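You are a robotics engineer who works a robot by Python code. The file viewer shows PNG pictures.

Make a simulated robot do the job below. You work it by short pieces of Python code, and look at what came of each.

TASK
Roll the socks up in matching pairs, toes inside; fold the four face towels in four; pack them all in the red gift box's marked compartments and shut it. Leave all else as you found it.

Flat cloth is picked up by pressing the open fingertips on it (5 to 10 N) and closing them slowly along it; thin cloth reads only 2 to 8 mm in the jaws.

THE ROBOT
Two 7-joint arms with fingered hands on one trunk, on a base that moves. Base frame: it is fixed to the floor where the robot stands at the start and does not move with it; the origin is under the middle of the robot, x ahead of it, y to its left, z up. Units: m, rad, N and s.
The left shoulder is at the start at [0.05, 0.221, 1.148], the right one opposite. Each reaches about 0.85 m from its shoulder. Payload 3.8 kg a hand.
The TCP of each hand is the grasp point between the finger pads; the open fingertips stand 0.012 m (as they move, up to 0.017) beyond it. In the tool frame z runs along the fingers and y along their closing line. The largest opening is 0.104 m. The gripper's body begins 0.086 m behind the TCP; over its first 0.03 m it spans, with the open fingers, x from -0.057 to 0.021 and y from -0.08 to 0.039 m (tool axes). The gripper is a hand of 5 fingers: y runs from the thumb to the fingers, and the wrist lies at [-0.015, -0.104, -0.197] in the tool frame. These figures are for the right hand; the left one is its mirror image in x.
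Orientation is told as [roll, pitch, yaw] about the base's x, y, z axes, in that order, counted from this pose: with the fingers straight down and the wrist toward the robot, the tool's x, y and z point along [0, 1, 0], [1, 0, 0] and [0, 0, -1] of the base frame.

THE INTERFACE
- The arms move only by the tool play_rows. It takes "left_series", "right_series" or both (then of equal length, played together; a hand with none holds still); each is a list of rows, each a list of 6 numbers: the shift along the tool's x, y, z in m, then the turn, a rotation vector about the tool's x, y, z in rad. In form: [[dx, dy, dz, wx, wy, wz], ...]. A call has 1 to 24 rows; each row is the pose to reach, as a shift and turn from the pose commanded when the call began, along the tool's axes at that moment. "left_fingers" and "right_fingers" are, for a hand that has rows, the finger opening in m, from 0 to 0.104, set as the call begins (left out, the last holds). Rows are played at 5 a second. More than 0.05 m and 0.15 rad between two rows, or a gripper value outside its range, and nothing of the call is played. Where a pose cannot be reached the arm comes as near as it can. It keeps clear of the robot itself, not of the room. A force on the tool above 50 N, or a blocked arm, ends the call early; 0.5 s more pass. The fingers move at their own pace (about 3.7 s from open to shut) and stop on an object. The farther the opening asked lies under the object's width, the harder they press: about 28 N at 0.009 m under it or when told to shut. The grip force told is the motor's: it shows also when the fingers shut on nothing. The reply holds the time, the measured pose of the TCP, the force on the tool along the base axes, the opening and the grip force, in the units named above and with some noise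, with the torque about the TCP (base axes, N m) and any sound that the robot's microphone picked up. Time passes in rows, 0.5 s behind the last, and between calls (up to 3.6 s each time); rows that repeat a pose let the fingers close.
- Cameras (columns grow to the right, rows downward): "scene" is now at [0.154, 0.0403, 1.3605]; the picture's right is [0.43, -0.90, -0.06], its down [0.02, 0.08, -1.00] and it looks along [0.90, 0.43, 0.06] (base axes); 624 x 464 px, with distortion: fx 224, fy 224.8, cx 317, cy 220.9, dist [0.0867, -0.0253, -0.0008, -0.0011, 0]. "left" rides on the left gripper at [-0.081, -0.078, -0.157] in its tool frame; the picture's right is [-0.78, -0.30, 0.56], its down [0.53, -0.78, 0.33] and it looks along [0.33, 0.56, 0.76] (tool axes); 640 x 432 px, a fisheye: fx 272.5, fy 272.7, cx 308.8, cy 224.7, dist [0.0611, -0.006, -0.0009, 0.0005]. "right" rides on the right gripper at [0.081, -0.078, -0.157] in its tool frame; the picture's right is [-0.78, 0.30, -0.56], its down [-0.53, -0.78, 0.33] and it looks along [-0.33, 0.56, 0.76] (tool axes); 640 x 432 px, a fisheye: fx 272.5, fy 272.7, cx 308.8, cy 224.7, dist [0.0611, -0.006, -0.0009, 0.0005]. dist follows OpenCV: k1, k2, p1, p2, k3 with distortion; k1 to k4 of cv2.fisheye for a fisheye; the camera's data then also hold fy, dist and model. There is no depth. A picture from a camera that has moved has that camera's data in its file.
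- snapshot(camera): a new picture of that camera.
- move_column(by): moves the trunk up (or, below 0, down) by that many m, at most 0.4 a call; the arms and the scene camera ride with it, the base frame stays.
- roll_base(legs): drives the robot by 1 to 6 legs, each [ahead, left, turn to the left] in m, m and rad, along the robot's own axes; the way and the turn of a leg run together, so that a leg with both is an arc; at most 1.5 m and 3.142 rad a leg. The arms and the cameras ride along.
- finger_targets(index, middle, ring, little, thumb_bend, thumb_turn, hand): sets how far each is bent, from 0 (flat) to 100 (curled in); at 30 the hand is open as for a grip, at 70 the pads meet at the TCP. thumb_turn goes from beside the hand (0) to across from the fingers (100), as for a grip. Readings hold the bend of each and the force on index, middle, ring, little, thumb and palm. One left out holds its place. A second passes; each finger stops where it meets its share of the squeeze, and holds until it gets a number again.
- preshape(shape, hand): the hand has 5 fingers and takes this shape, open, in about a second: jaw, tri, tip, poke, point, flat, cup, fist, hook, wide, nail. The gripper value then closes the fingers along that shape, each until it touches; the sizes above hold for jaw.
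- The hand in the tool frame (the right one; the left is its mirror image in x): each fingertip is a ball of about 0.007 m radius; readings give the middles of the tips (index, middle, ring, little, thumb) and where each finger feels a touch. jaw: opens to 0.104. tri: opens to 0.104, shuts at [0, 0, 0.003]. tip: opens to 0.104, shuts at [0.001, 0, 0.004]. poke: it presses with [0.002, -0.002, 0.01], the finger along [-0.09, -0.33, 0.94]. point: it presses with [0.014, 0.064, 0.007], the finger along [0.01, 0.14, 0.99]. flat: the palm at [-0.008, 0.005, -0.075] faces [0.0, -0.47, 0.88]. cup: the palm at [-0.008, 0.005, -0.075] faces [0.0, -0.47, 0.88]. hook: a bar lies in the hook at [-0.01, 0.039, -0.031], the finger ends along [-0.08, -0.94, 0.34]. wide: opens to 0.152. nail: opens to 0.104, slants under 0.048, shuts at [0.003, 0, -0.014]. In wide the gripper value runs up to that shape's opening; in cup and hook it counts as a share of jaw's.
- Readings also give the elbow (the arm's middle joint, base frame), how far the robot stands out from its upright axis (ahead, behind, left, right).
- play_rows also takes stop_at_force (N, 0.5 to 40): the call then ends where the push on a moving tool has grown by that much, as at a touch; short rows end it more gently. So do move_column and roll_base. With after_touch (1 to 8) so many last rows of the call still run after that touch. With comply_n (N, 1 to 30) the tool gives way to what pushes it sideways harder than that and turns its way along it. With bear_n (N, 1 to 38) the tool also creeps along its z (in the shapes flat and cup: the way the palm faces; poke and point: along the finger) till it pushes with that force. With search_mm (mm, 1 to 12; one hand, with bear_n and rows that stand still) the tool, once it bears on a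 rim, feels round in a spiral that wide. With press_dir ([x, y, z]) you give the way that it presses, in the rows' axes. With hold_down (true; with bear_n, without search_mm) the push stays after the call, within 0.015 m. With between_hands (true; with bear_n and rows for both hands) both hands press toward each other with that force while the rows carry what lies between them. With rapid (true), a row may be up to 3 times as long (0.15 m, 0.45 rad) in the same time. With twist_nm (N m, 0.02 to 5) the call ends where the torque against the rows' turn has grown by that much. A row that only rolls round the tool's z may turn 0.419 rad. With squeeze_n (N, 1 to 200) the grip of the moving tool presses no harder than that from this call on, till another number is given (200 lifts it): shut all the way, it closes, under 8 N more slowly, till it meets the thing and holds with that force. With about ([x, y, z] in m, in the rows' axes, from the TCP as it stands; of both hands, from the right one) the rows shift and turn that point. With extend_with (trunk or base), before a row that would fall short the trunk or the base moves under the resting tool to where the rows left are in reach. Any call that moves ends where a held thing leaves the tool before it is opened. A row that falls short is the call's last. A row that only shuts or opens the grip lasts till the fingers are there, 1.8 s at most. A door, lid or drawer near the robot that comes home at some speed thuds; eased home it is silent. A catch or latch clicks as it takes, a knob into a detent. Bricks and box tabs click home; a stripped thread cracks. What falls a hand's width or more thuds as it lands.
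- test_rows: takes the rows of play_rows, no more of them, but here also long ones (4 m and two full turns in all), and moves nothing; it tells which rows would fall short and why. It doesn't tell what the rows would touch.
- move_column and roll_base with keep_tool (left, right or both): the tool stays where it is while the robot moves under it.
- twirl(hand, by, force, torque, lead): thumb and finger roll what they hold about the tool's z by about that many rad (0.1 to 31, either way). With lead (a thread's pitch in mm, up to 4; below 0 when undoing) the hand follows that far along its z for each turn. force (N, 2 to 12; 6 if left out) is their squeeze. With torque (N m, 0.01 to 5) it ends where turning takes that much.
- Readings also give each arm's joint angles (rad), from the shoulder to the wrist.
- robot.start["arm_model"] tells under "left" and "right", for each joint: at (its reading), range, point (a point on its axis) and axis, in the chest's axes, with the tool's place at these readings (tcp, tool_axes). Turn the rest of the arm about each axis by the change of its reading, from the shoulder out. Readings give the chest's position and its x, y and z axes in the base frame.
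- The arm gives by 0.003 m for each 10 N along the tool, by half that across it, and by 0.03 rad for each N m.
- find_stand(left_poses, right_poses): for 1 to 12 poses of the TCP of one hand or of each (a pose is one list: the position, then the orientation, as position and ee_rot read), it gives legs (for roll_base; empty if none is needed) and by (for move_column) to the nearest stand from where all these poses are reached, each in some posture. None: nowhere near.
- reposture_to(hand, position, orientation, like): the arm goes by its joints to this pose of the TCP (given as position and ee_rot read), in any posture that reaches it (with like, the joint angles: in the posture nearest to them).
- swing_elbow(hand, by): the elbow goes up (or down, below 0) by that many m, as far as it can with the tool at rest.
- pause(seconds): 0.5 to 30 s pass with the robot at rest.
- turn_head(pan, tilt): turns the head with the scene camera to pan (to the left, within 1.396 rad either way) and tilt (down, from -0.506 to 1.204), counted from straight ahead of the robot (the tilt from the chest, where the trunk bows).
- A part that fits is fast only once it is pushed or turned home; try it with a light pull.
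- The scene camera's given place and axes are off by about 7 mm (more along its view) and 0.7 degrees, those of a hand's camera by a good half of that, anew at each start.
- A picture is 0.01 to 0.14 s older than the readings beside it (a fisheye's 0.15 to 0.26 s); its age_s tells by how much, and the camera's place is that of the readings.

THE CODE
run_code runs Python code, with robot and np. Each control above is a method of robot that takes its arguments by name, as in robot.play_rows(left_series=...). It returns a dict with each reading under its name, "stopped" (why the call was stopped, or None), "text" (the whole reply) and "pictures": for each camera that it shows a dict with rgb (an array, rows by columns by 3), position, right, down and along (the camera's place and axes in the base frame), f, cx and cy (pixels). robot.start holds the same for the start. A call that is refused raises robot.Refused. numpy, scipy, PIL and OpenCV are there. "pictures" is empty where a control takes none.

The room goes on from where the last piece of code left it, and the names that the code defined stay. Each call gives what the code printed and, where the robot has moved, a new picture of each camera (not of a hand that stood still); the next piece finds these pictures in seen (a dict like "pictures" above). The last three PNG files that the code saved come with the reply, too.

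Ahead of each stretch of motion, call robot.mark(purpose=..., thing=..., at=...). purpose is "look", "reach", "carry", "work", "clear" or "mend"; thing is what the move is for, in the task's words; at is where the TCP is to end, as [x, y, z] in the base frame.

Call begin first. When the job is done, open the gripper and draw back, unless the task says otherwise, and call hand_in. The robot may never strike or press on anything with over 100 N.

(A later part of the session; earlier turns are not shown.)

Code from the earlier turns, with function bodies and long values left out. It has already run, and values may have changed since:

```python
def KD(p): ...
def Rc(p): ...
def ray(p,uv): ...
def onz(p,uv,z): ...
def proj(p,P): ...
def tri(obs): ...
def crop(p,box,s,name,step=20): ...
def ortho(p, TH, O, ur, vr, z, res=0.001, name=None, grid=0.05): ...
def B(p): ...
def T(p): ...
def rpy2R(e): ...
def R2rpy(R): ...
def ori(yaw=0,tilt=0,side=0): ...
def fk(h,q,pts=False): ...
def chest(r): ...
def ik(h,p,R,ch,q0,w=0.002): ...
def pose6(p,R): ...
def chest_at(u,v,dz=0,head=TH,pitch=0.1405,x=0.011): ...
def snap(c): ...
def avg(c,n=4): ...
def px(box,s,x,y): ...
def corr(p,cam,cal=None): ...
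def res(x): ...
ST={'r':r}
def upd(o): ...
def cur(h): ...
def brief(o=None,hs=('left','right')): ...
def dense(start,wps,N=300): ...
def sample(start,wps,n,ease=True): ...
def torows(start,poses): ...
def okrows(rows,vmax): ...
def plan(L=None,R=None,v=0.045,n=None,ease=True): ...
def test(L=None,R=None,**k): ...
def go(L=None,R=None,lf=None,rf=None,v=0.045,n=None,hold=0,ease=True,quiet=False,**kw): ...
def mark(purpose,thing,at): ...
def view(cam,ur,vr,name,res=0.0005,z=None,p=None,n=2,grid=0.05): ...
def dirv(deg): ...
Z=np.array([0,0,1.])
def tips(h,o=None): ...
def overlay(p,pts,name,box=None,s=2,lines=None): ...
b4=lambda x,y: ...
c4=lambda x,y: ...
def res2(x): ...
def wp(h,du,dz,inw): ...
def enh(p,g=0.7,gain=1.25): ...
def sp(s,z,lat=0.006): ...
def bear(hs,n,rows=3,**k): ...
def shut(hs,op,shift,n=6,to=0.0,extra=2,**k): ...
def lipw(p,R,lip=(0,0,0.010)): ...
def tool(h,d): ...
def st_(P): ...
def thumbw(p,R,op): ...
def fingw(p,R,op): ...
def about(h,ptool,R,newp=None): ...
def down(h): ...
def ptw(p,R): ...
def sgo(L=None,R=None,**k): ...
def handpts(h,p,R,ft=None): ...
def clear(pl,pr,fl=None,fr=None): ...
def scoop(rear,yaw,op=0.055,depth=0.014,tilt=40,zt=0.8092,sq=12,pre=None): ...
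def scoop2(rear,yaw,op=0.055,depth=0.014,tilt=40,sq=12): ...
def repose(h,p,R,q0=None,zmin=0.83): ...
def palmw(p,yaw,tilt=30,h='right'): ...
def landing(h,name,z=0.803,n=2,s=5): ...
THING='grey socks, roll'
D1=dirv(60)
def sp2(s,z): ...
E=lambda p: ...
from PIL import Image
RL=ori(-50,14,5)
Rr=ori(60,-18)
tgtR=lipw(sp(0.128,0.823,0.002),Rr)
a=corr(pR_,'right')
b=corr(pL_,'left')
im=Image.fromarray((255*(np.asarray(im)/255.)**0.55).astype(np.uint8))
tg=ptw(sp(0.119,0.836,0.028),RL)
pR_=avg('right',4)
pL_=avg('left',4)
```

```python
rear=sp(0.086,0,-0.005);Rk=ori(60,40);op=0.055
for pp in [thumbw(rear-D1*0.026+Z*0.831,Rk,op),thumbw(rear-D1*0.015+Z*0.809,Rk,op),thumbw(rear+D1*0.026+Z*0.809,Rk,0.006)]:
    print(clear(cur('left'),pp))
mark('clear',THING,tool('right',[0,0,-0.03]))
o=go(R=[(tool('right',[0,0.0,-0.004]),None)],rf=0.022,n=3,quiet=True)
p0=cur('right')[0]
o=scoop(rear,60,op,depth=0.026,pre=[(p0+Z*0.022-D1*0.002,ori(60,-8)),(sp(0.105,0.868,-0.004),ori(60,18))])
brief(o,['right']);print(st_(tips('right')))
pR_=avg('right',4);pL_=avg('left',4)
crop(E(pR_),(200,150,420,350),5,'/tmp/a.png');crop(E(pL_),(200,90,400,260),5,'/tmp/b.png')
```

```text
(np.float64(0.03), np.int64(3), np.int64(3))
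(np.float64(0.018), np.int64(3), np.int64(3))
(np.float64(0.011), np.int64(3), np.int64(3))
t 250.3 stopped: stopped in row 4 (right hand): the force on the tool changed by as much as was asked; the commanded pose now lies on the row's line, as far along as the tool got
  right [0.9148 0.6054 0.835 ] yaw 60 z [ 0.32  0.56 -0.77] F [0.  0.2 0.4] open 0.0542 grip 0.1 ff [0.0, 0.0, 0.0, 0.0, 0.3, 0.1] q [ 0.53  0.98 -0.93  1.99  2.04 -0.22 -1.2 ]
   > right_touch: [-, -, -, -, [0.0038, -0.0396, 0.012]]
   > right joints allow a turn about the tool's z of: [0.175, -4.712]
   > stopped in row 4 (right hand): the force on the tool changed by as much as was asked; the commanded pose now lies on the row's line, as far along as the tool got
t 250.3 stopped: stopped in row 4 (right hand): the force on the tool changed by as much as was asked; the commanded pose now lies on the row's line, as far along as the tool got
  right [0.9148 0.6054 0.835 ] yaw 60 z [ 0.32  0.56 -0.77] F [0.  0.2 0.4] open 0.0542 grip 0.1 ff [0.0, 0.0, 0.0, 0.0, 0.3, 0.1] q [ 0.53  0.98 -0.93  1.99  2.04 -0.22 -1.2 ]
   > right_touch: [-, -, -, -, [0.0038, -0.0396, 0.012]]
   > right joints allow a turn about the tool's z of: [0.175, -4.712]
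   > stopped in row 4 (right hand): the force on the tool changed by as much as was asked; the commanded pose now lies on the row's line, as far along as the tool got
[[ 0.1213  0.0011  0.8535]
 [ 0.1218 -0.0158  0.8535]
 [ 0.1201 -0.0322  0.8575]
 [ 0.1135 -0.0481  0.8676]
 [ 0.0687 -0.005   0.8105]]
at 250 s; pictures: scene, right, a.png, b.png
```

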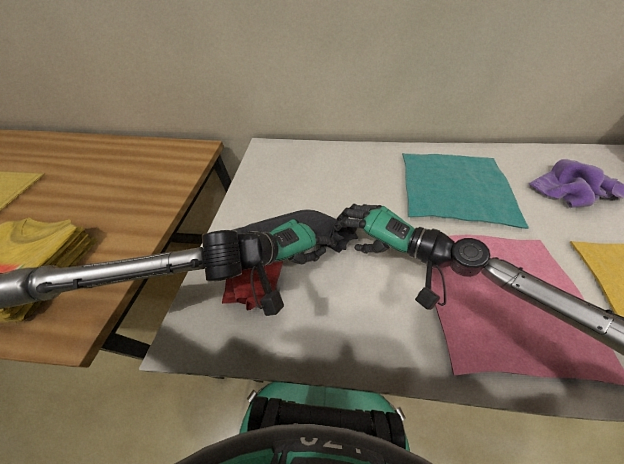

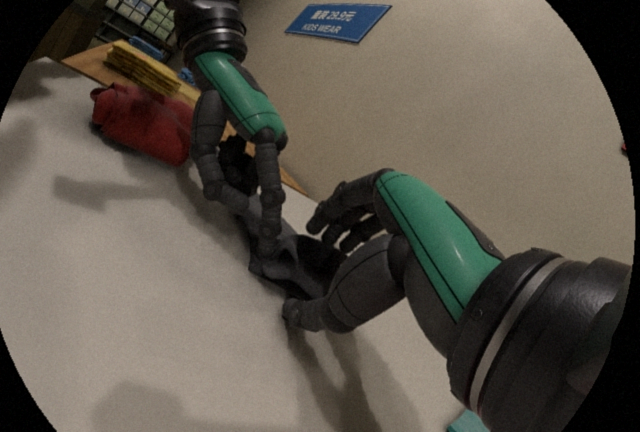

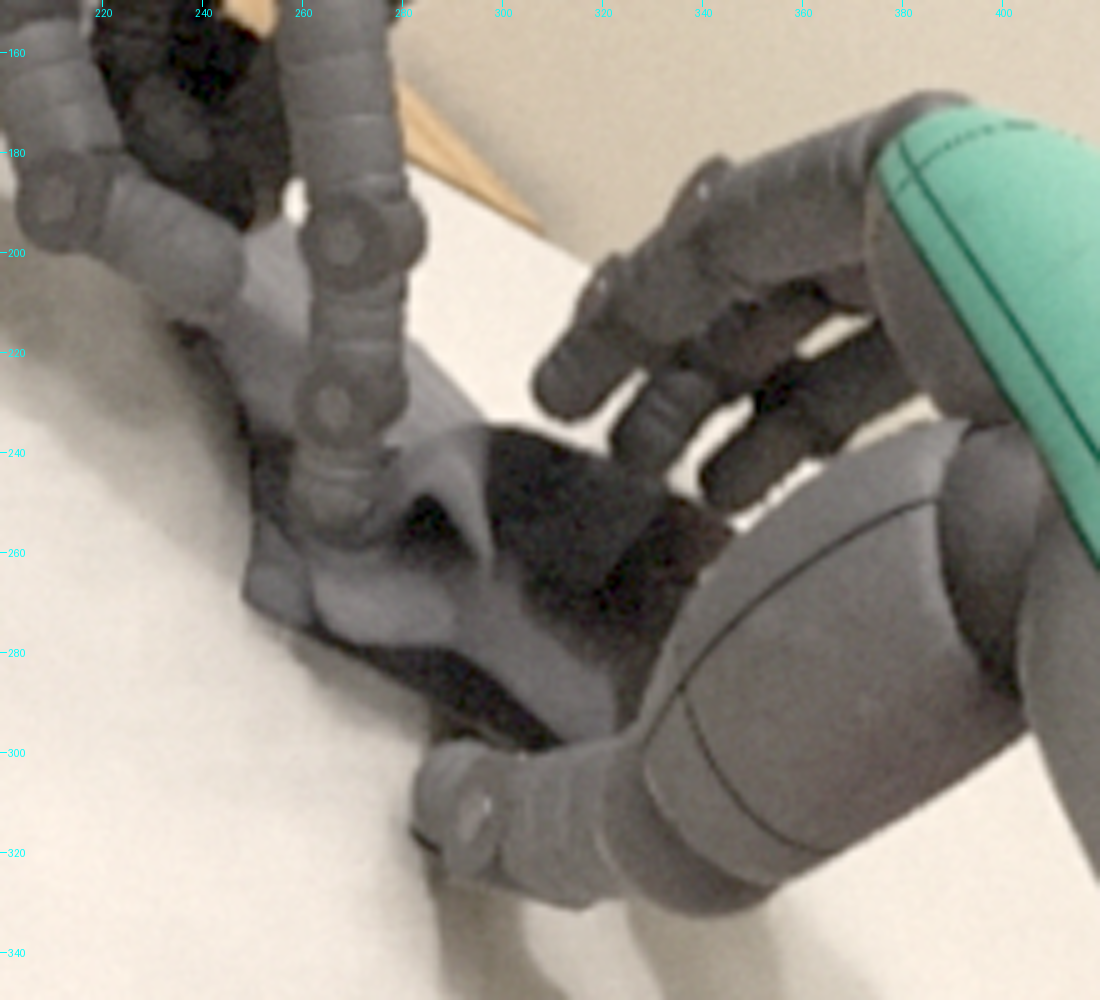

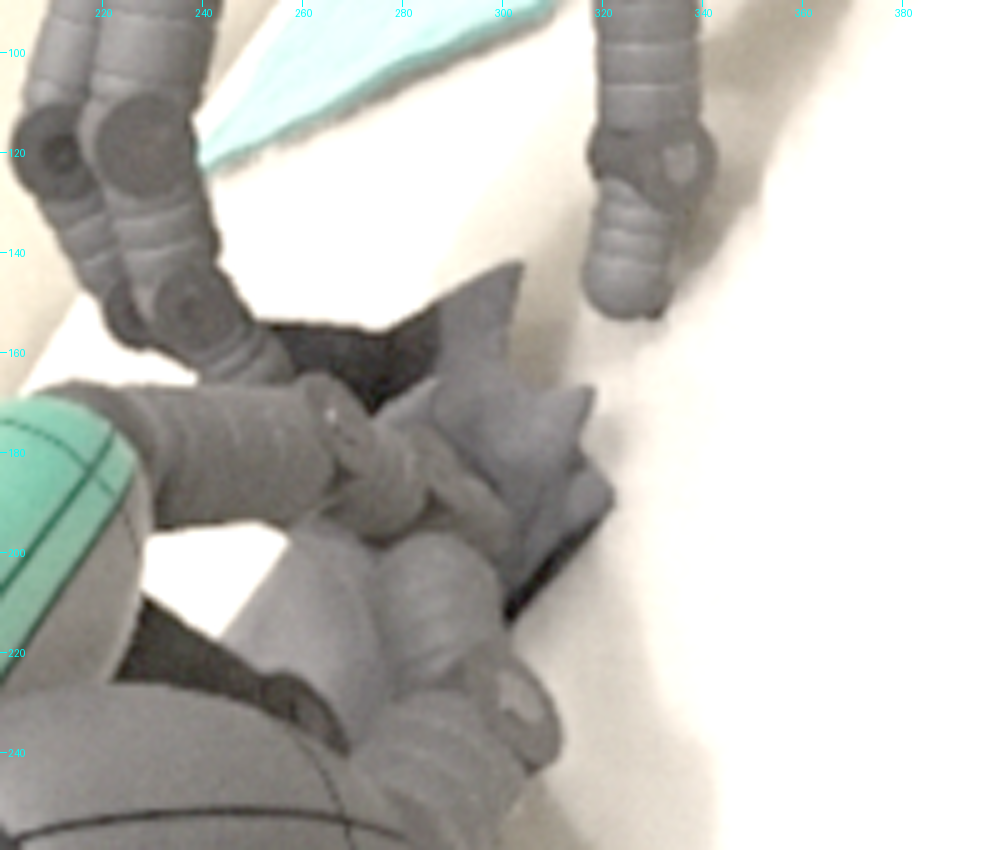

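```python
o=scoop2(rear,60,0.055,depth=0.029,sq=14)
print(st_(tips('right')))
pR_=avg('right',4);pL_=avg('left',4)
crop(E(pR_),(200,150,420,350),5,'/tmp/a.png');crop(E(pL_),(200,90,400,260),5,'/tmp/b.png')
```

```text
t 253.3 stopped: None
  right [0.9285 0.6279 0.8207] yaw 60 z [ 0.33  0.55 -0.76] F [-0.6 -0.6  3.7] open 0.0 grip 14.2 ff [0.1, 0.0, 0.0, 0.1, 0.0, 0.0] q [ 0.6   0.89 -1.    1.91  1.97 -0.19 -1.15]
   > right joints allow a turn about the tool's z of: [1.047, -4.712]
[[ 0.1268  0.0009  0.8199]
 [ 0.1265 -0.0166  0.8195]
 [ 0.1193 -0.0338  0.8216]
 [ 0.112  -0.0481  0.8315]
 [ 0.1138 -0.0061  0.8104]]
at 254 s; pictures: scene, right, a.png, b.png
```

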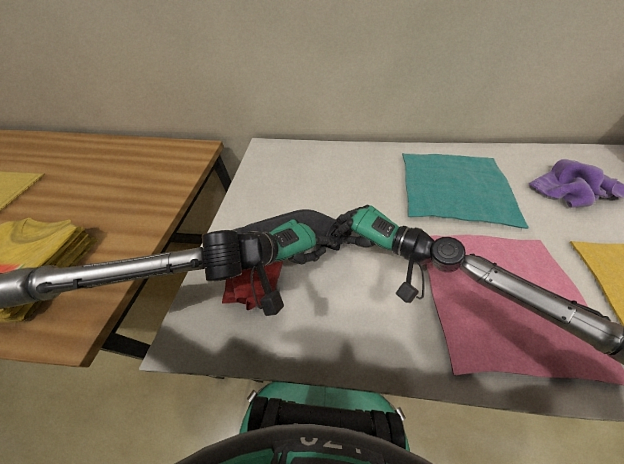

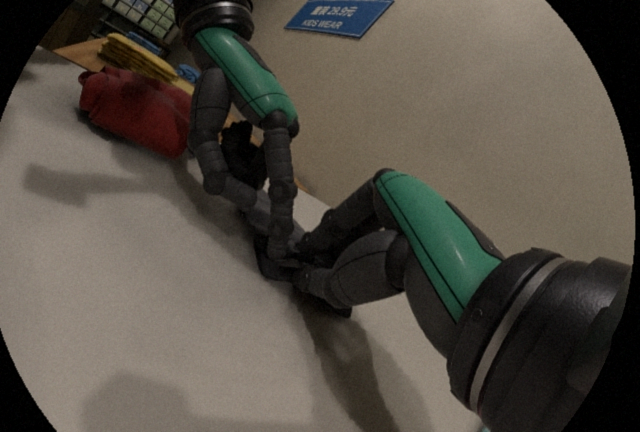

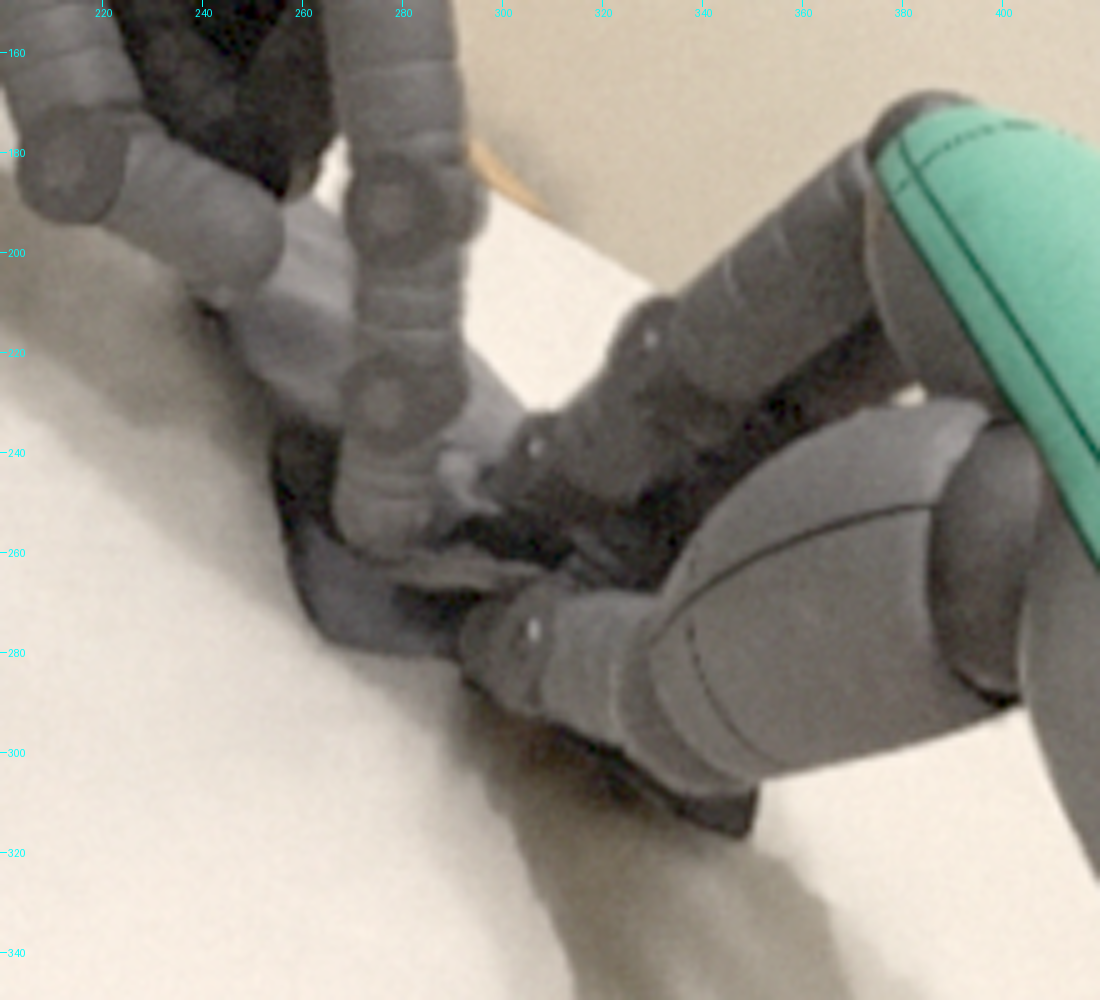

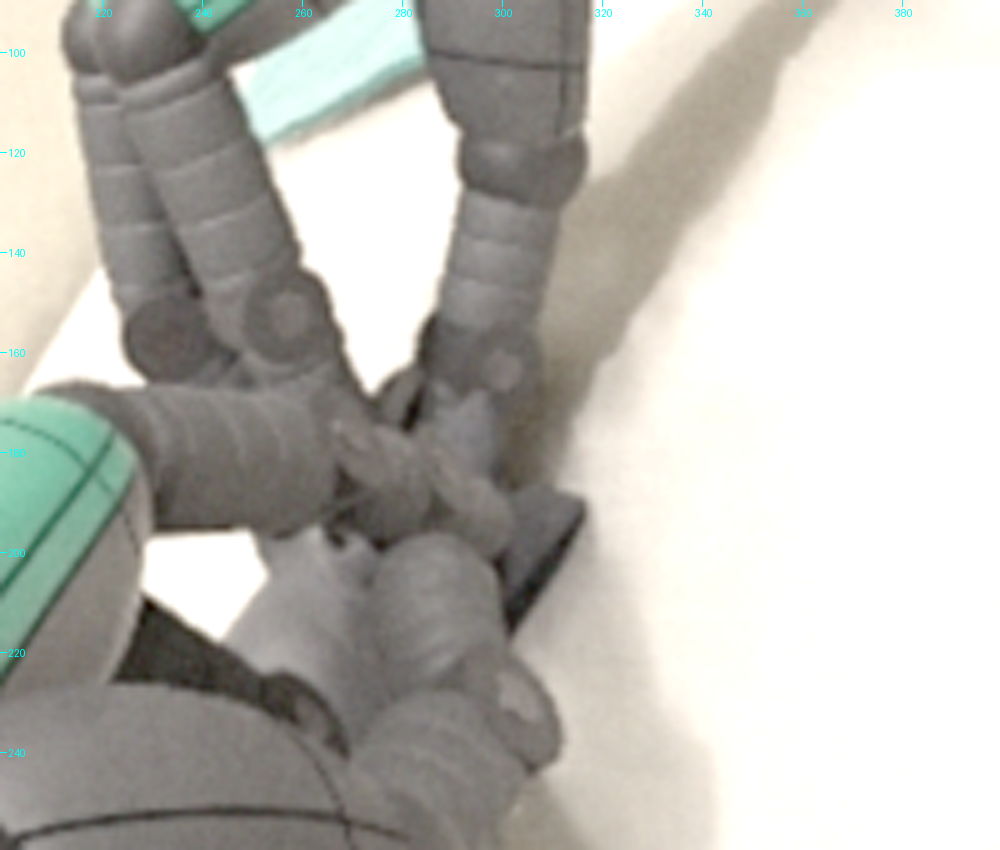

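```python
mark('clear',THING,ptw(sp(0.16,0.87,0.085),RL)[0])
o=sgo(L=[ptw(sp(0.122,0.835,0.04),RL),ptw(sp(0.17,0.872,0.095),RL)],v=0.035,quiet=True)
W=[lipw(sp(0.132,0.832,-0.004),ori(62,24)),lipw(sp(0.155,0.846,-0.001),ori(65,0))]
mark('work',THING,W[-1][0])
o=sgo(R=W,v=0.025)
print(st_(tips('right')))
pR_=avg('right',4);pL_=avg('left',4)
crop(E(pR_),(200,170,420,370),5,'/tmp/a.png');crop(E(pL_),(240,60,440,230),5,'/tmp/b.png')
```

```text
t 258.1 stopped: None
  right [0.9421 0.6612 0.8546] yaw 65 z [-0. -0. -1.] F [0.  0.2 0.2] open 0.0 grip 13.9 ff [0.1, 0.0, 0.0, 0.0, 0.0, 0.1] q [ 1.31  0.61 -1.37  1.78  1.25 -0.96 -0.01]
   > right joints allow a turn about the tool's z of: [2.967, -2.793]
[[ 0.1587  0.0053  0.8497]
 [ 0.1601 -0.013   0.8493]
 [ 0.1582 -0.0288  0.8553]
 [ 0.1603 -0.043   0.8675]
 [ 0.1467 -0.0009  0.85  ]]
at 258 s; pictures: scene, right, left, a.png, b.png
```

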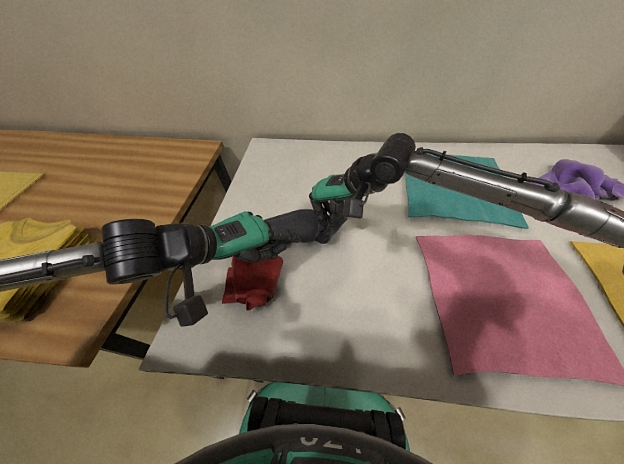

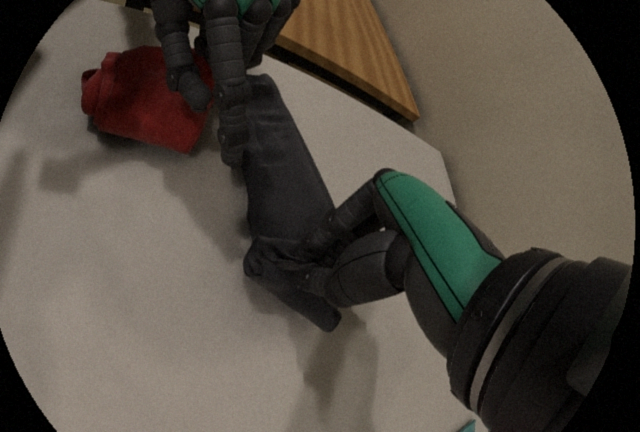

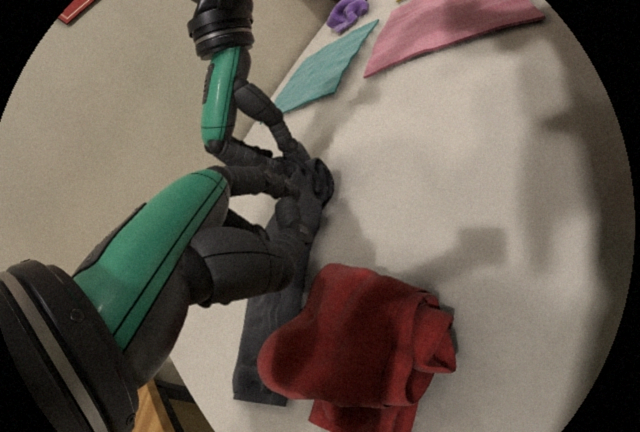

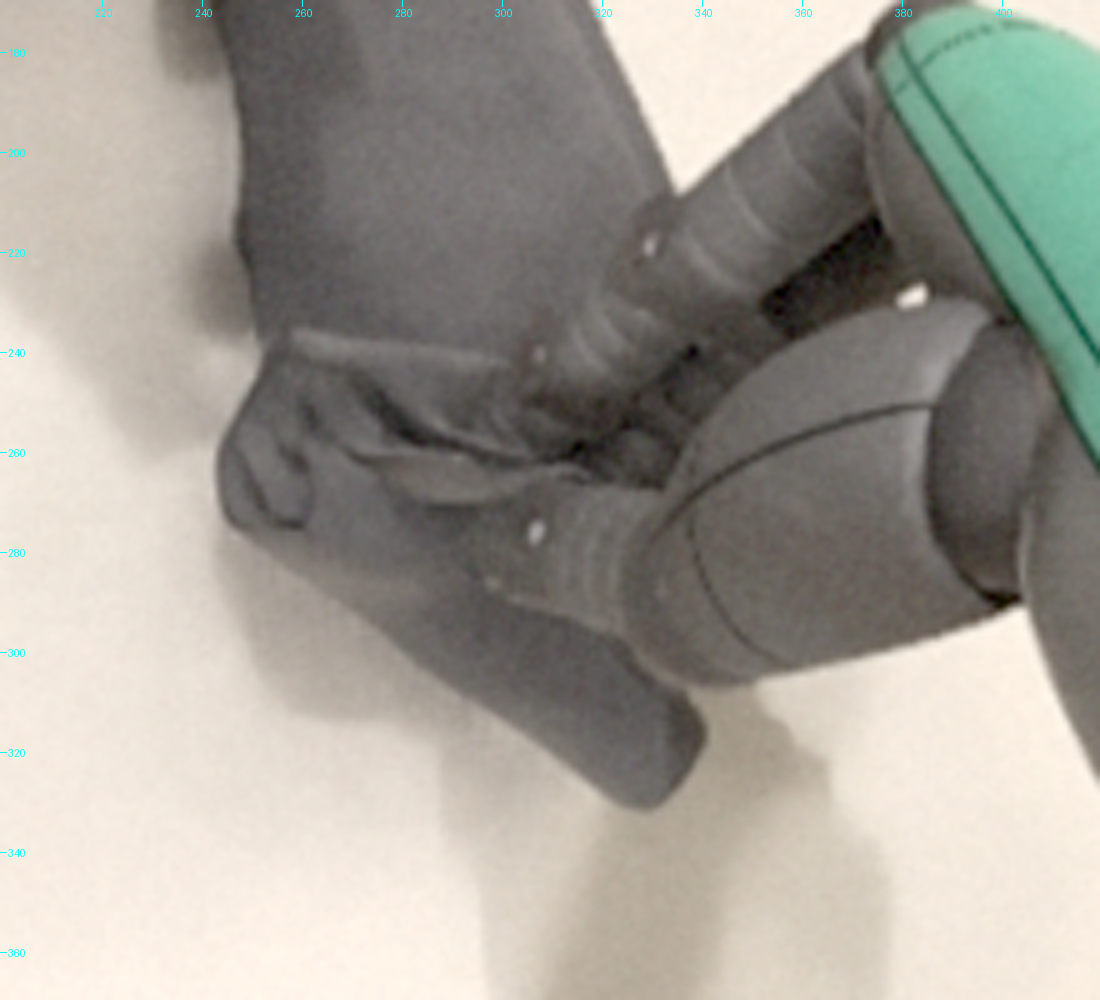

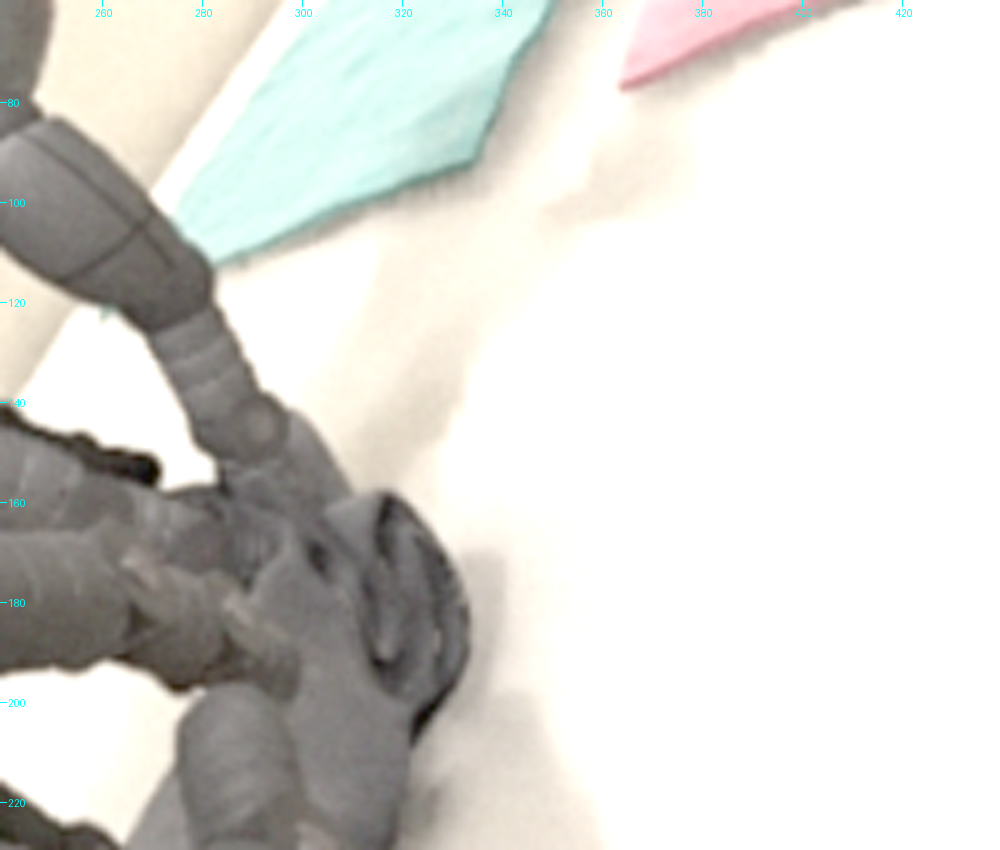

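```python
W=[lipw(sp(0.180,0.843,0.002),ori(69,-18)),lipw(sp(0.198,0.828,0.005),ori(72,-30))]
RL=ori(-42,14,5)
WL=[ptw(sp(0.185,0.872,0.075),RL)]
print(clear(WL[-1],W[-1]))
mark('work',THING,W[-1][0])
o=sgo(R=W,L=WL,v=0.02)
print(st_(tips('right')))
pR_=avg('right',4);pL_=avg('left',4)
crop(E(pR_),(200,170,420,370),5,'/tmp/a.png');crop(E(pL_),(240,90,440,260),5,'/tmp/b.png')
def gview(ur,vr,name='/tmp/c.png',g=0.55,cam='scene',**k):
    view(cam,ur,vr,name,n=4,**k);im=Image.open(name);Image.fromarray((255*(np.asarray(im)/255.)**g).astype(np.uint8)).save(name)
gview((0.72,1.1),(0.55,0.98))
```

```text
(np.float64(0.042), np.int64(4), np.int64(15))
t 259.5 stopped: None
  left [0.855  0.7771 0.855 ] yaw -42 z [ 0.23 -0.09 -0.97] F [-0.3  0.2 -0.2] open 0.096 grip 0.1 ff [0.1, 0.0, 0.0, 0.0, 0.1, 0.1] q [ 0.98  1.41 -1.33  2.47  0.49 -0.63  0.72]
  right [0.9601 0.706  0.8362] yaw 72 z [-0.16 -0.48 -0.86] F [0.7 0.3 0.3] open 0.0 grip 14.1 ff [0.0, 0.0, 0.1, 0.1, 0.1, 0.0] q [ 1.49  0.04 -1.52  1.13  1.38 -1.4  -0.19]
   > left joints allow a turn about the tool's z of: [0.175, -0.175]
   > right joints allow a turn about the tool's z of: [1.571, -0.698]
[[ 0.2028  0.0119  0.83  ]
 [ 0.2061 -0.0057  0.8306]
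 [ 0.2098 -0.0214  0.8365]
 [ 0.2195 -0.034   0.8466]
 [ 0.1935  0.0046  0.8366]]
at 260 s; pictures: scene, right, left, a.png, b.png, c.png
```

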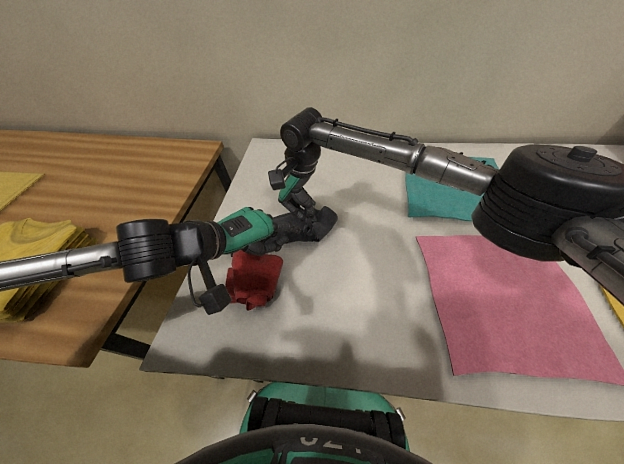

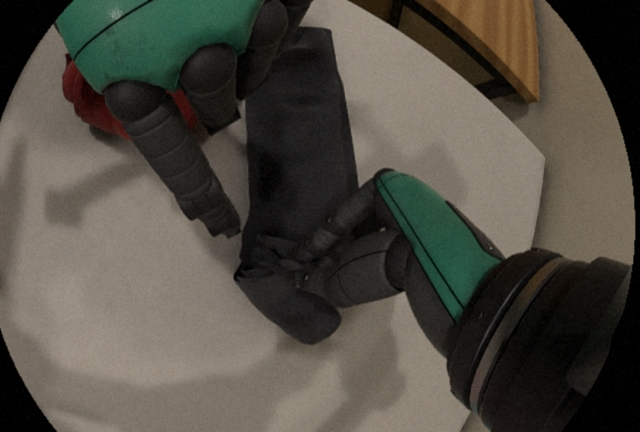

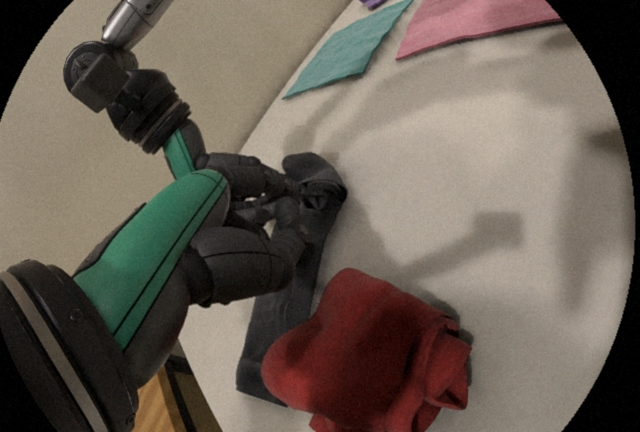

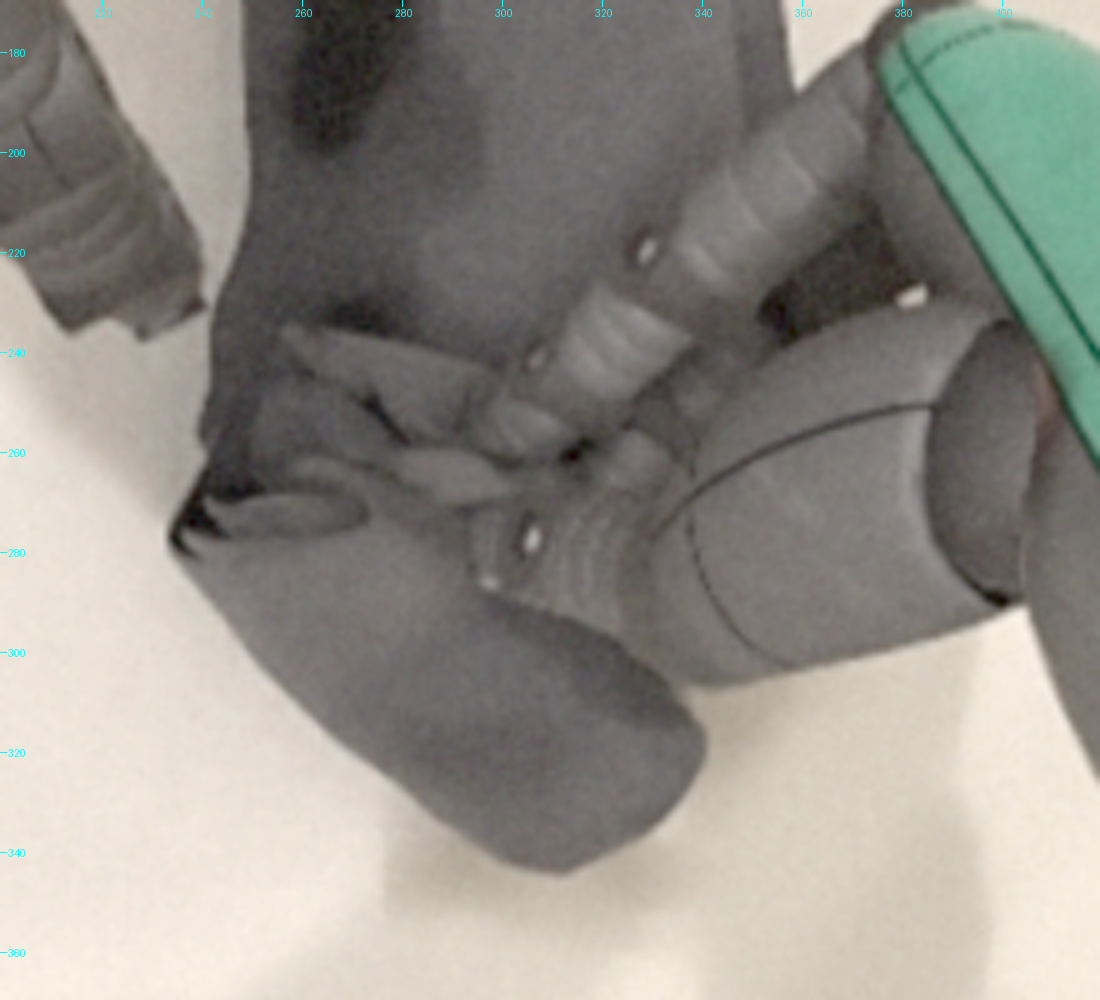

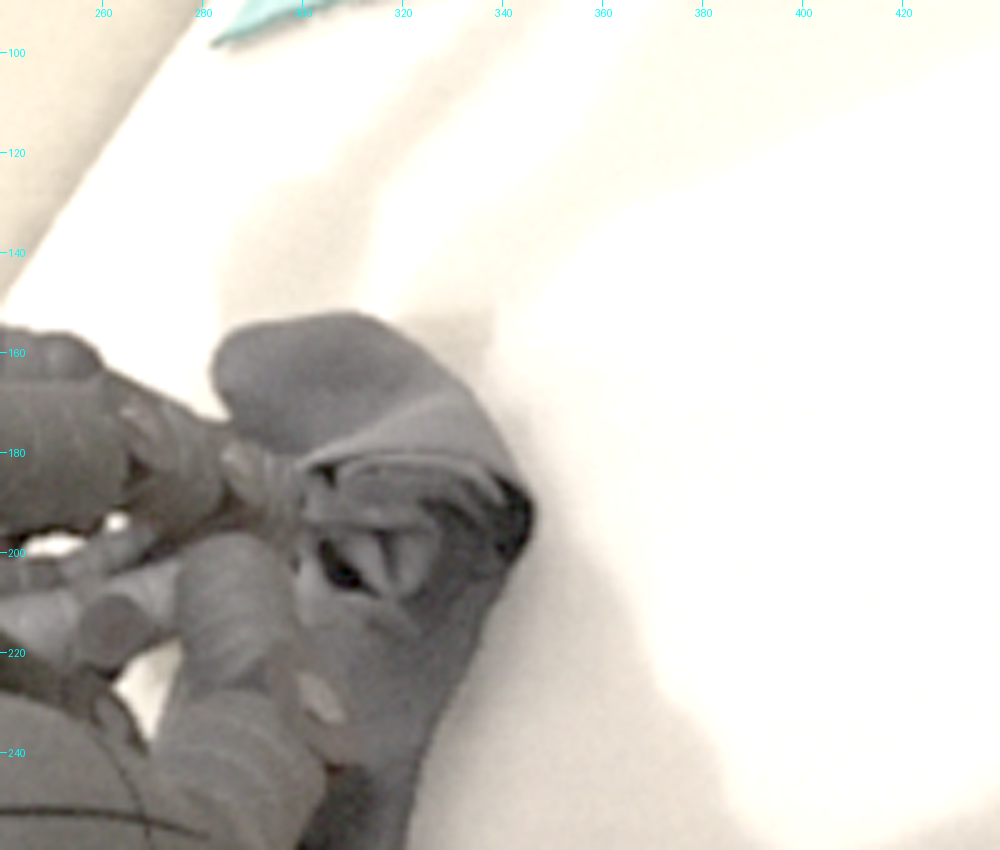

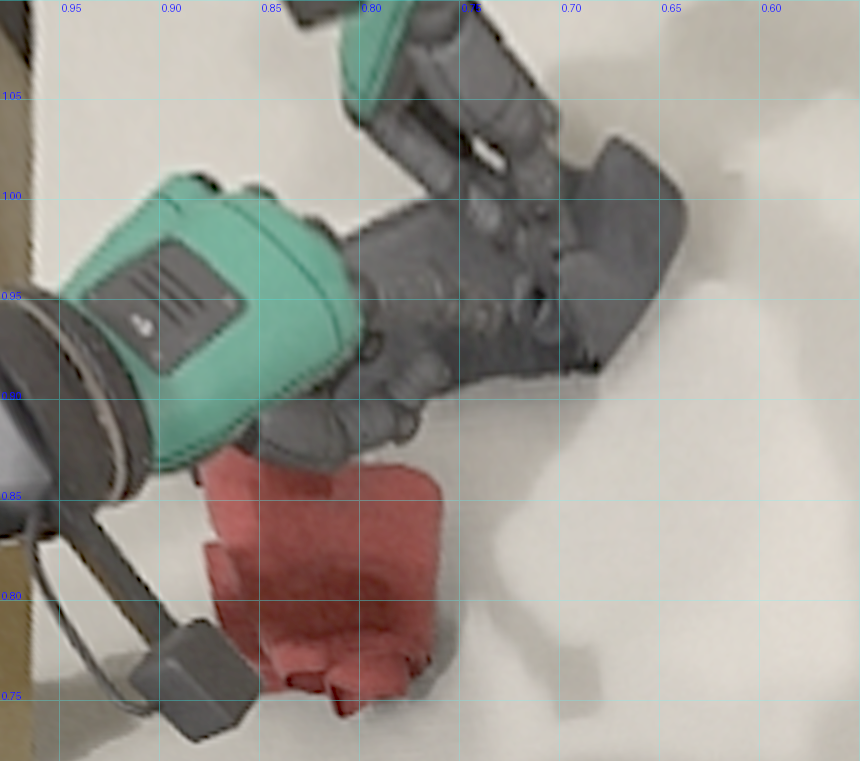

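```python
a=corr(pR_,'right');b=corr(pL_,'left')
for u1,u2 in [((257,235),(323,216)),((235,277),(346,192)),((273,272),(300,183)),((260,263),(303,193)),((310,344),(308,152)),((340,318),(282,163))]:
    r_=tri([(a,u1),(b,u2)]);print(u1,u2,(st_(T(r_[0])),r_[1:]))
W=[lipw(sp(0.206,0.827,0.006),ori(84,-30))]
for s_,lat in [(0.185,0.028),(0.19,0.032),(0.185,0.034)]:
    print(clear(ptw(sp(s_,0.84,lat),RL),W[-1]),clear(ptw(sp(s_,0.82,lat),RL),W[-1]))
print(test(R=W,L=[ptw(sp(0.185,0.82,0.03),RL)]))
```

```text
(257, 235) (323, 216) (array([[0.1925, 0.0441, 0.8105]]), ([0.0002, 0.0002],))
(235, 277) (346, 192) (array([[0.1579, 0.0318, 0.8027]]), ([0.0022, 0.0022],))
(273, 272) (300, 183) (array([[0.1828, 0.0269, 0.8465]]), ([0.0011, 0.0011],))
(260, 263) (303, 193) (array([[0.1838, 0.0376, 0.8434]]), ([0.004, 0.004],))
(310, 344) (308, 152) (array([[ 0.1588, -0.0469,  0.8281]]), ([0.0015, 0.0015],))
(340, 318) (282, 163) (array([[ 0.19  , -0.0376,  0.8472]]), ([0.0001, 0.0001],))
(np.float64(-0.0), np.int64(11), np.int64(2)) (np.float64(0.001), np.int64(10), np.int64(1))
(np.float64(0.001), np.int64(11), np.int64(1)) (np.float64(0.003), np.int64(10), np.int64(1))
(np.float64(0.005), np.int64(11), np.int64(2)) (np.float64(0.007), np.int64(10), np.int64(1))
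2 rows: every row is in reach
left fingertips at the last pose, as now bent (base frame): [[0.389, 1.101, 0.82], [0.31, 1.131, 0.859], [0.307, 1.145, 0.865], [0.308, 1.157, 0.87], [0.35, 1.099, 0.836]]
right fingertips at the last pose, as now bent (base frame): [[0.403, 1.124, 0.83], [0.419, 1.132, 0.83], [0.434, 1.139, 0.836], [0.443, 1.152, 0.847], [0.413, 1.117, 0.837]]
{'stopped': None, 'text': 'every row is in reach\nleft fingertips at the last pose, as now bent (base frame): [[0.389, 1.101, 0.82], [0.31, 1.131, 0.859], [0.307, 1.145, 0.865], [0.308, 1.157, 0.87], [0.35, 1.099, 0.836]]\nright fingertips at the last pose, as now bent (base frame): [[0.403, 1.124, 0.83], [0.419, 1.132, 0.83], [0.434, 1.139, 0.836], [0.443, 1.152, 0.847], [0.413, 1.117, 0.837]]', 'every row is in reach': '', 'left fingertips at the last pose, as now bent (base frame)': [[0.389, 1.101, 0.82], [0.31, 1.131, 0.859], [0.307, 1.145, 0.865], [0.308, 1.157, 0.87], [0.35, 1.099, 0.836]], 'right fingertips at the last pose, as now bent (base frame)': [[0.403, 1.124, 0.83], [0.419, 1.132, 0.83], [0.434, 1.139, 0.836], [0.443, 1.152, 0.847], [0.413, 1.117, 0.837]], 'pictures': {}}
at 260 s; pictures: scene
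```

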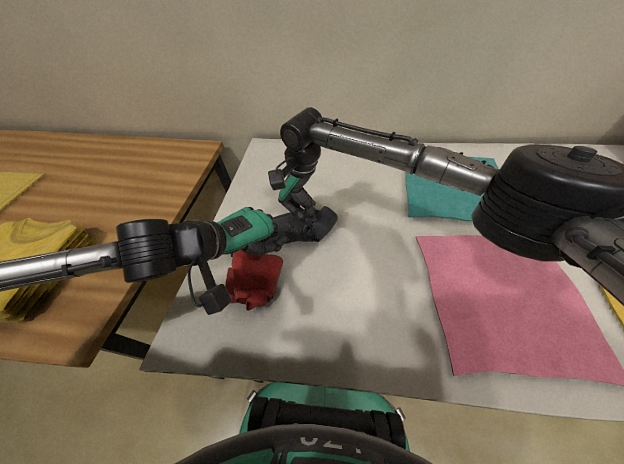

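```python
ch=chest(ST['r']);qL=np.array(ST['r']['left_joint angles'])
for ry,rt,s_r in [(80,-24,0.204),(84,-22,0.205)]:
  Wr=lipw(sp(s_r,0.827,0.005),ori(ry,rt))
  for ly,lt,ls in [(-42,14,5),(-30,14,5),(-42,22,5),(-30,22,5),(-42,20,-5),(-42,20,15)]:
    Rl=ori(ly,lt,ls);c=[clear(ptw(sp(0.18,z,0.025),Rl),Wr)[0] for z in (0.86,0.84,0.825)]
    pp=ptw(sp(0.18,0.825,0.025),Rl);A,r_=handpts('left',*pp);low=A[:,2]-r_
    near=(A[:,0]<0.885)&(A[:,1]>0.745)
    q,e=ik('left',B(pp[0]),Rl,ch,qL)
    print(ry,rt,ly,lt,ls,c,'low',low[np.arange(len(low))//6!=3].min().round(3),'over red',low[near].min().round(3),round(e,4),q[3].round(2))
```

```text
80 -24 -42 14 5 [np.float64(0.001), np.float64(0.004), np.float64(0.005)] low 0.829 over red 0.853 0.0 2.25
80 -24 -30 14 5 [np.float64(0.006), np.float64(0.007), np.float64(0.009)] low 0.829 over red 0.852 0.0 2.33
80 -24 -42 22 5 [np.float64(0.005), np.float64(0.007), np.float64(0.009)] low 0.823 over red 0.839 0.0 2.23
80 -24 -30 22 5 [np.float64(0.005), np.float64(0.007), np.float64(0.009)] low 0.823 over red 0.841 0.0001 2.31
80 -24 -42 20 -5 [np.float64(-0.0), np.float64(0.003), np.float64(0.007)] low 0.825 over red 0.84 0.0 2.16
80 -24 -42 20 15 [np.float64(0.005), np.float64(0.006), np.float64(0.009)] low 0.823 over red 0.841 0.0 2.3
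84 -22 -42 14 5 [np.float64(-0.003), np.float64(0.001), np.float64(0.001)] low 0.829 over red 0.853 0.0 2.25
84 -22 -30 14 5 [np.float64(0.006), np.float64(0.008), np.float64(0.01)] low 0.829 over red 0.852 0.0 2.33
84 -22 -42 22 5 [np.float64(0.003), np.float64(0.005), np.float64(0.008)] low 0.823 over red 0.839 0.0 2.23
84 -22 -30 22 5 [np.float64(0.006), np.float64(0.008), np.float64(0.01)] low 0.823 over red 0.841 0.0001 2.31
84 -22 -42 20 -5 [np.float64(-0.003), np.float64(0.0), np.float64(0.006)] low 0.825 over red 0.84 0.0 2.16
84 -22 -42 20 15 [np.float64(0.006), np.float64(0.007), np.float64(0.009)] low 0.823 over red 0.841 0.0 2.3
at 260 s; pictures: none, as the robot has not moved
```

```python
RL=ori(-30,14,5)
W=[lipw(sp(0.206,0.827,0.005),ori(83,-23))]
mark('work',THING,ptw(sp(0.18,0.825,0.026),RL)[0])
o=sgo(R=W,L=[ptw(sp(0.181,0.862,0.027),RL)],v=0.018,quiet=True)
o=go(L=[ptw(sp(0.181,0.817,0.026),RL)],v=0.005,ease=False,stop_at_force=2.5)
print(st_(tips('left'))[0])
pR_=avg('right',4);pL_=avg('left',4)
crop(E(pR_),(200,170,420,370),5,'/tmp/a.png');crop(E(pL_),(240,90,440,260),5,'/tmp/b.png')
gview((0.72,1.1),(0.55,0.98))
```

```text
t 263.7 stopped: None
  left [0.8856 0.7398 0.8016] yaw -30 z [ 0.26 -0.05 -0.97] F [-0.6  0.2  1.6] open 0.0 grip 0.1 ff [0.0, 0.1, 0.0, 0.0, 0.0, 0.0] q [ 0.87  1.09 -1.36  2.31  0.12 -0.9   1.04]
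   > left joints allow a turn about the tool's z of: [2.269, -1.396]
[0.1812 0.0258 0.8162]
at 264 s; pictures: scene, right, left, a.png, b.png, c.png
```

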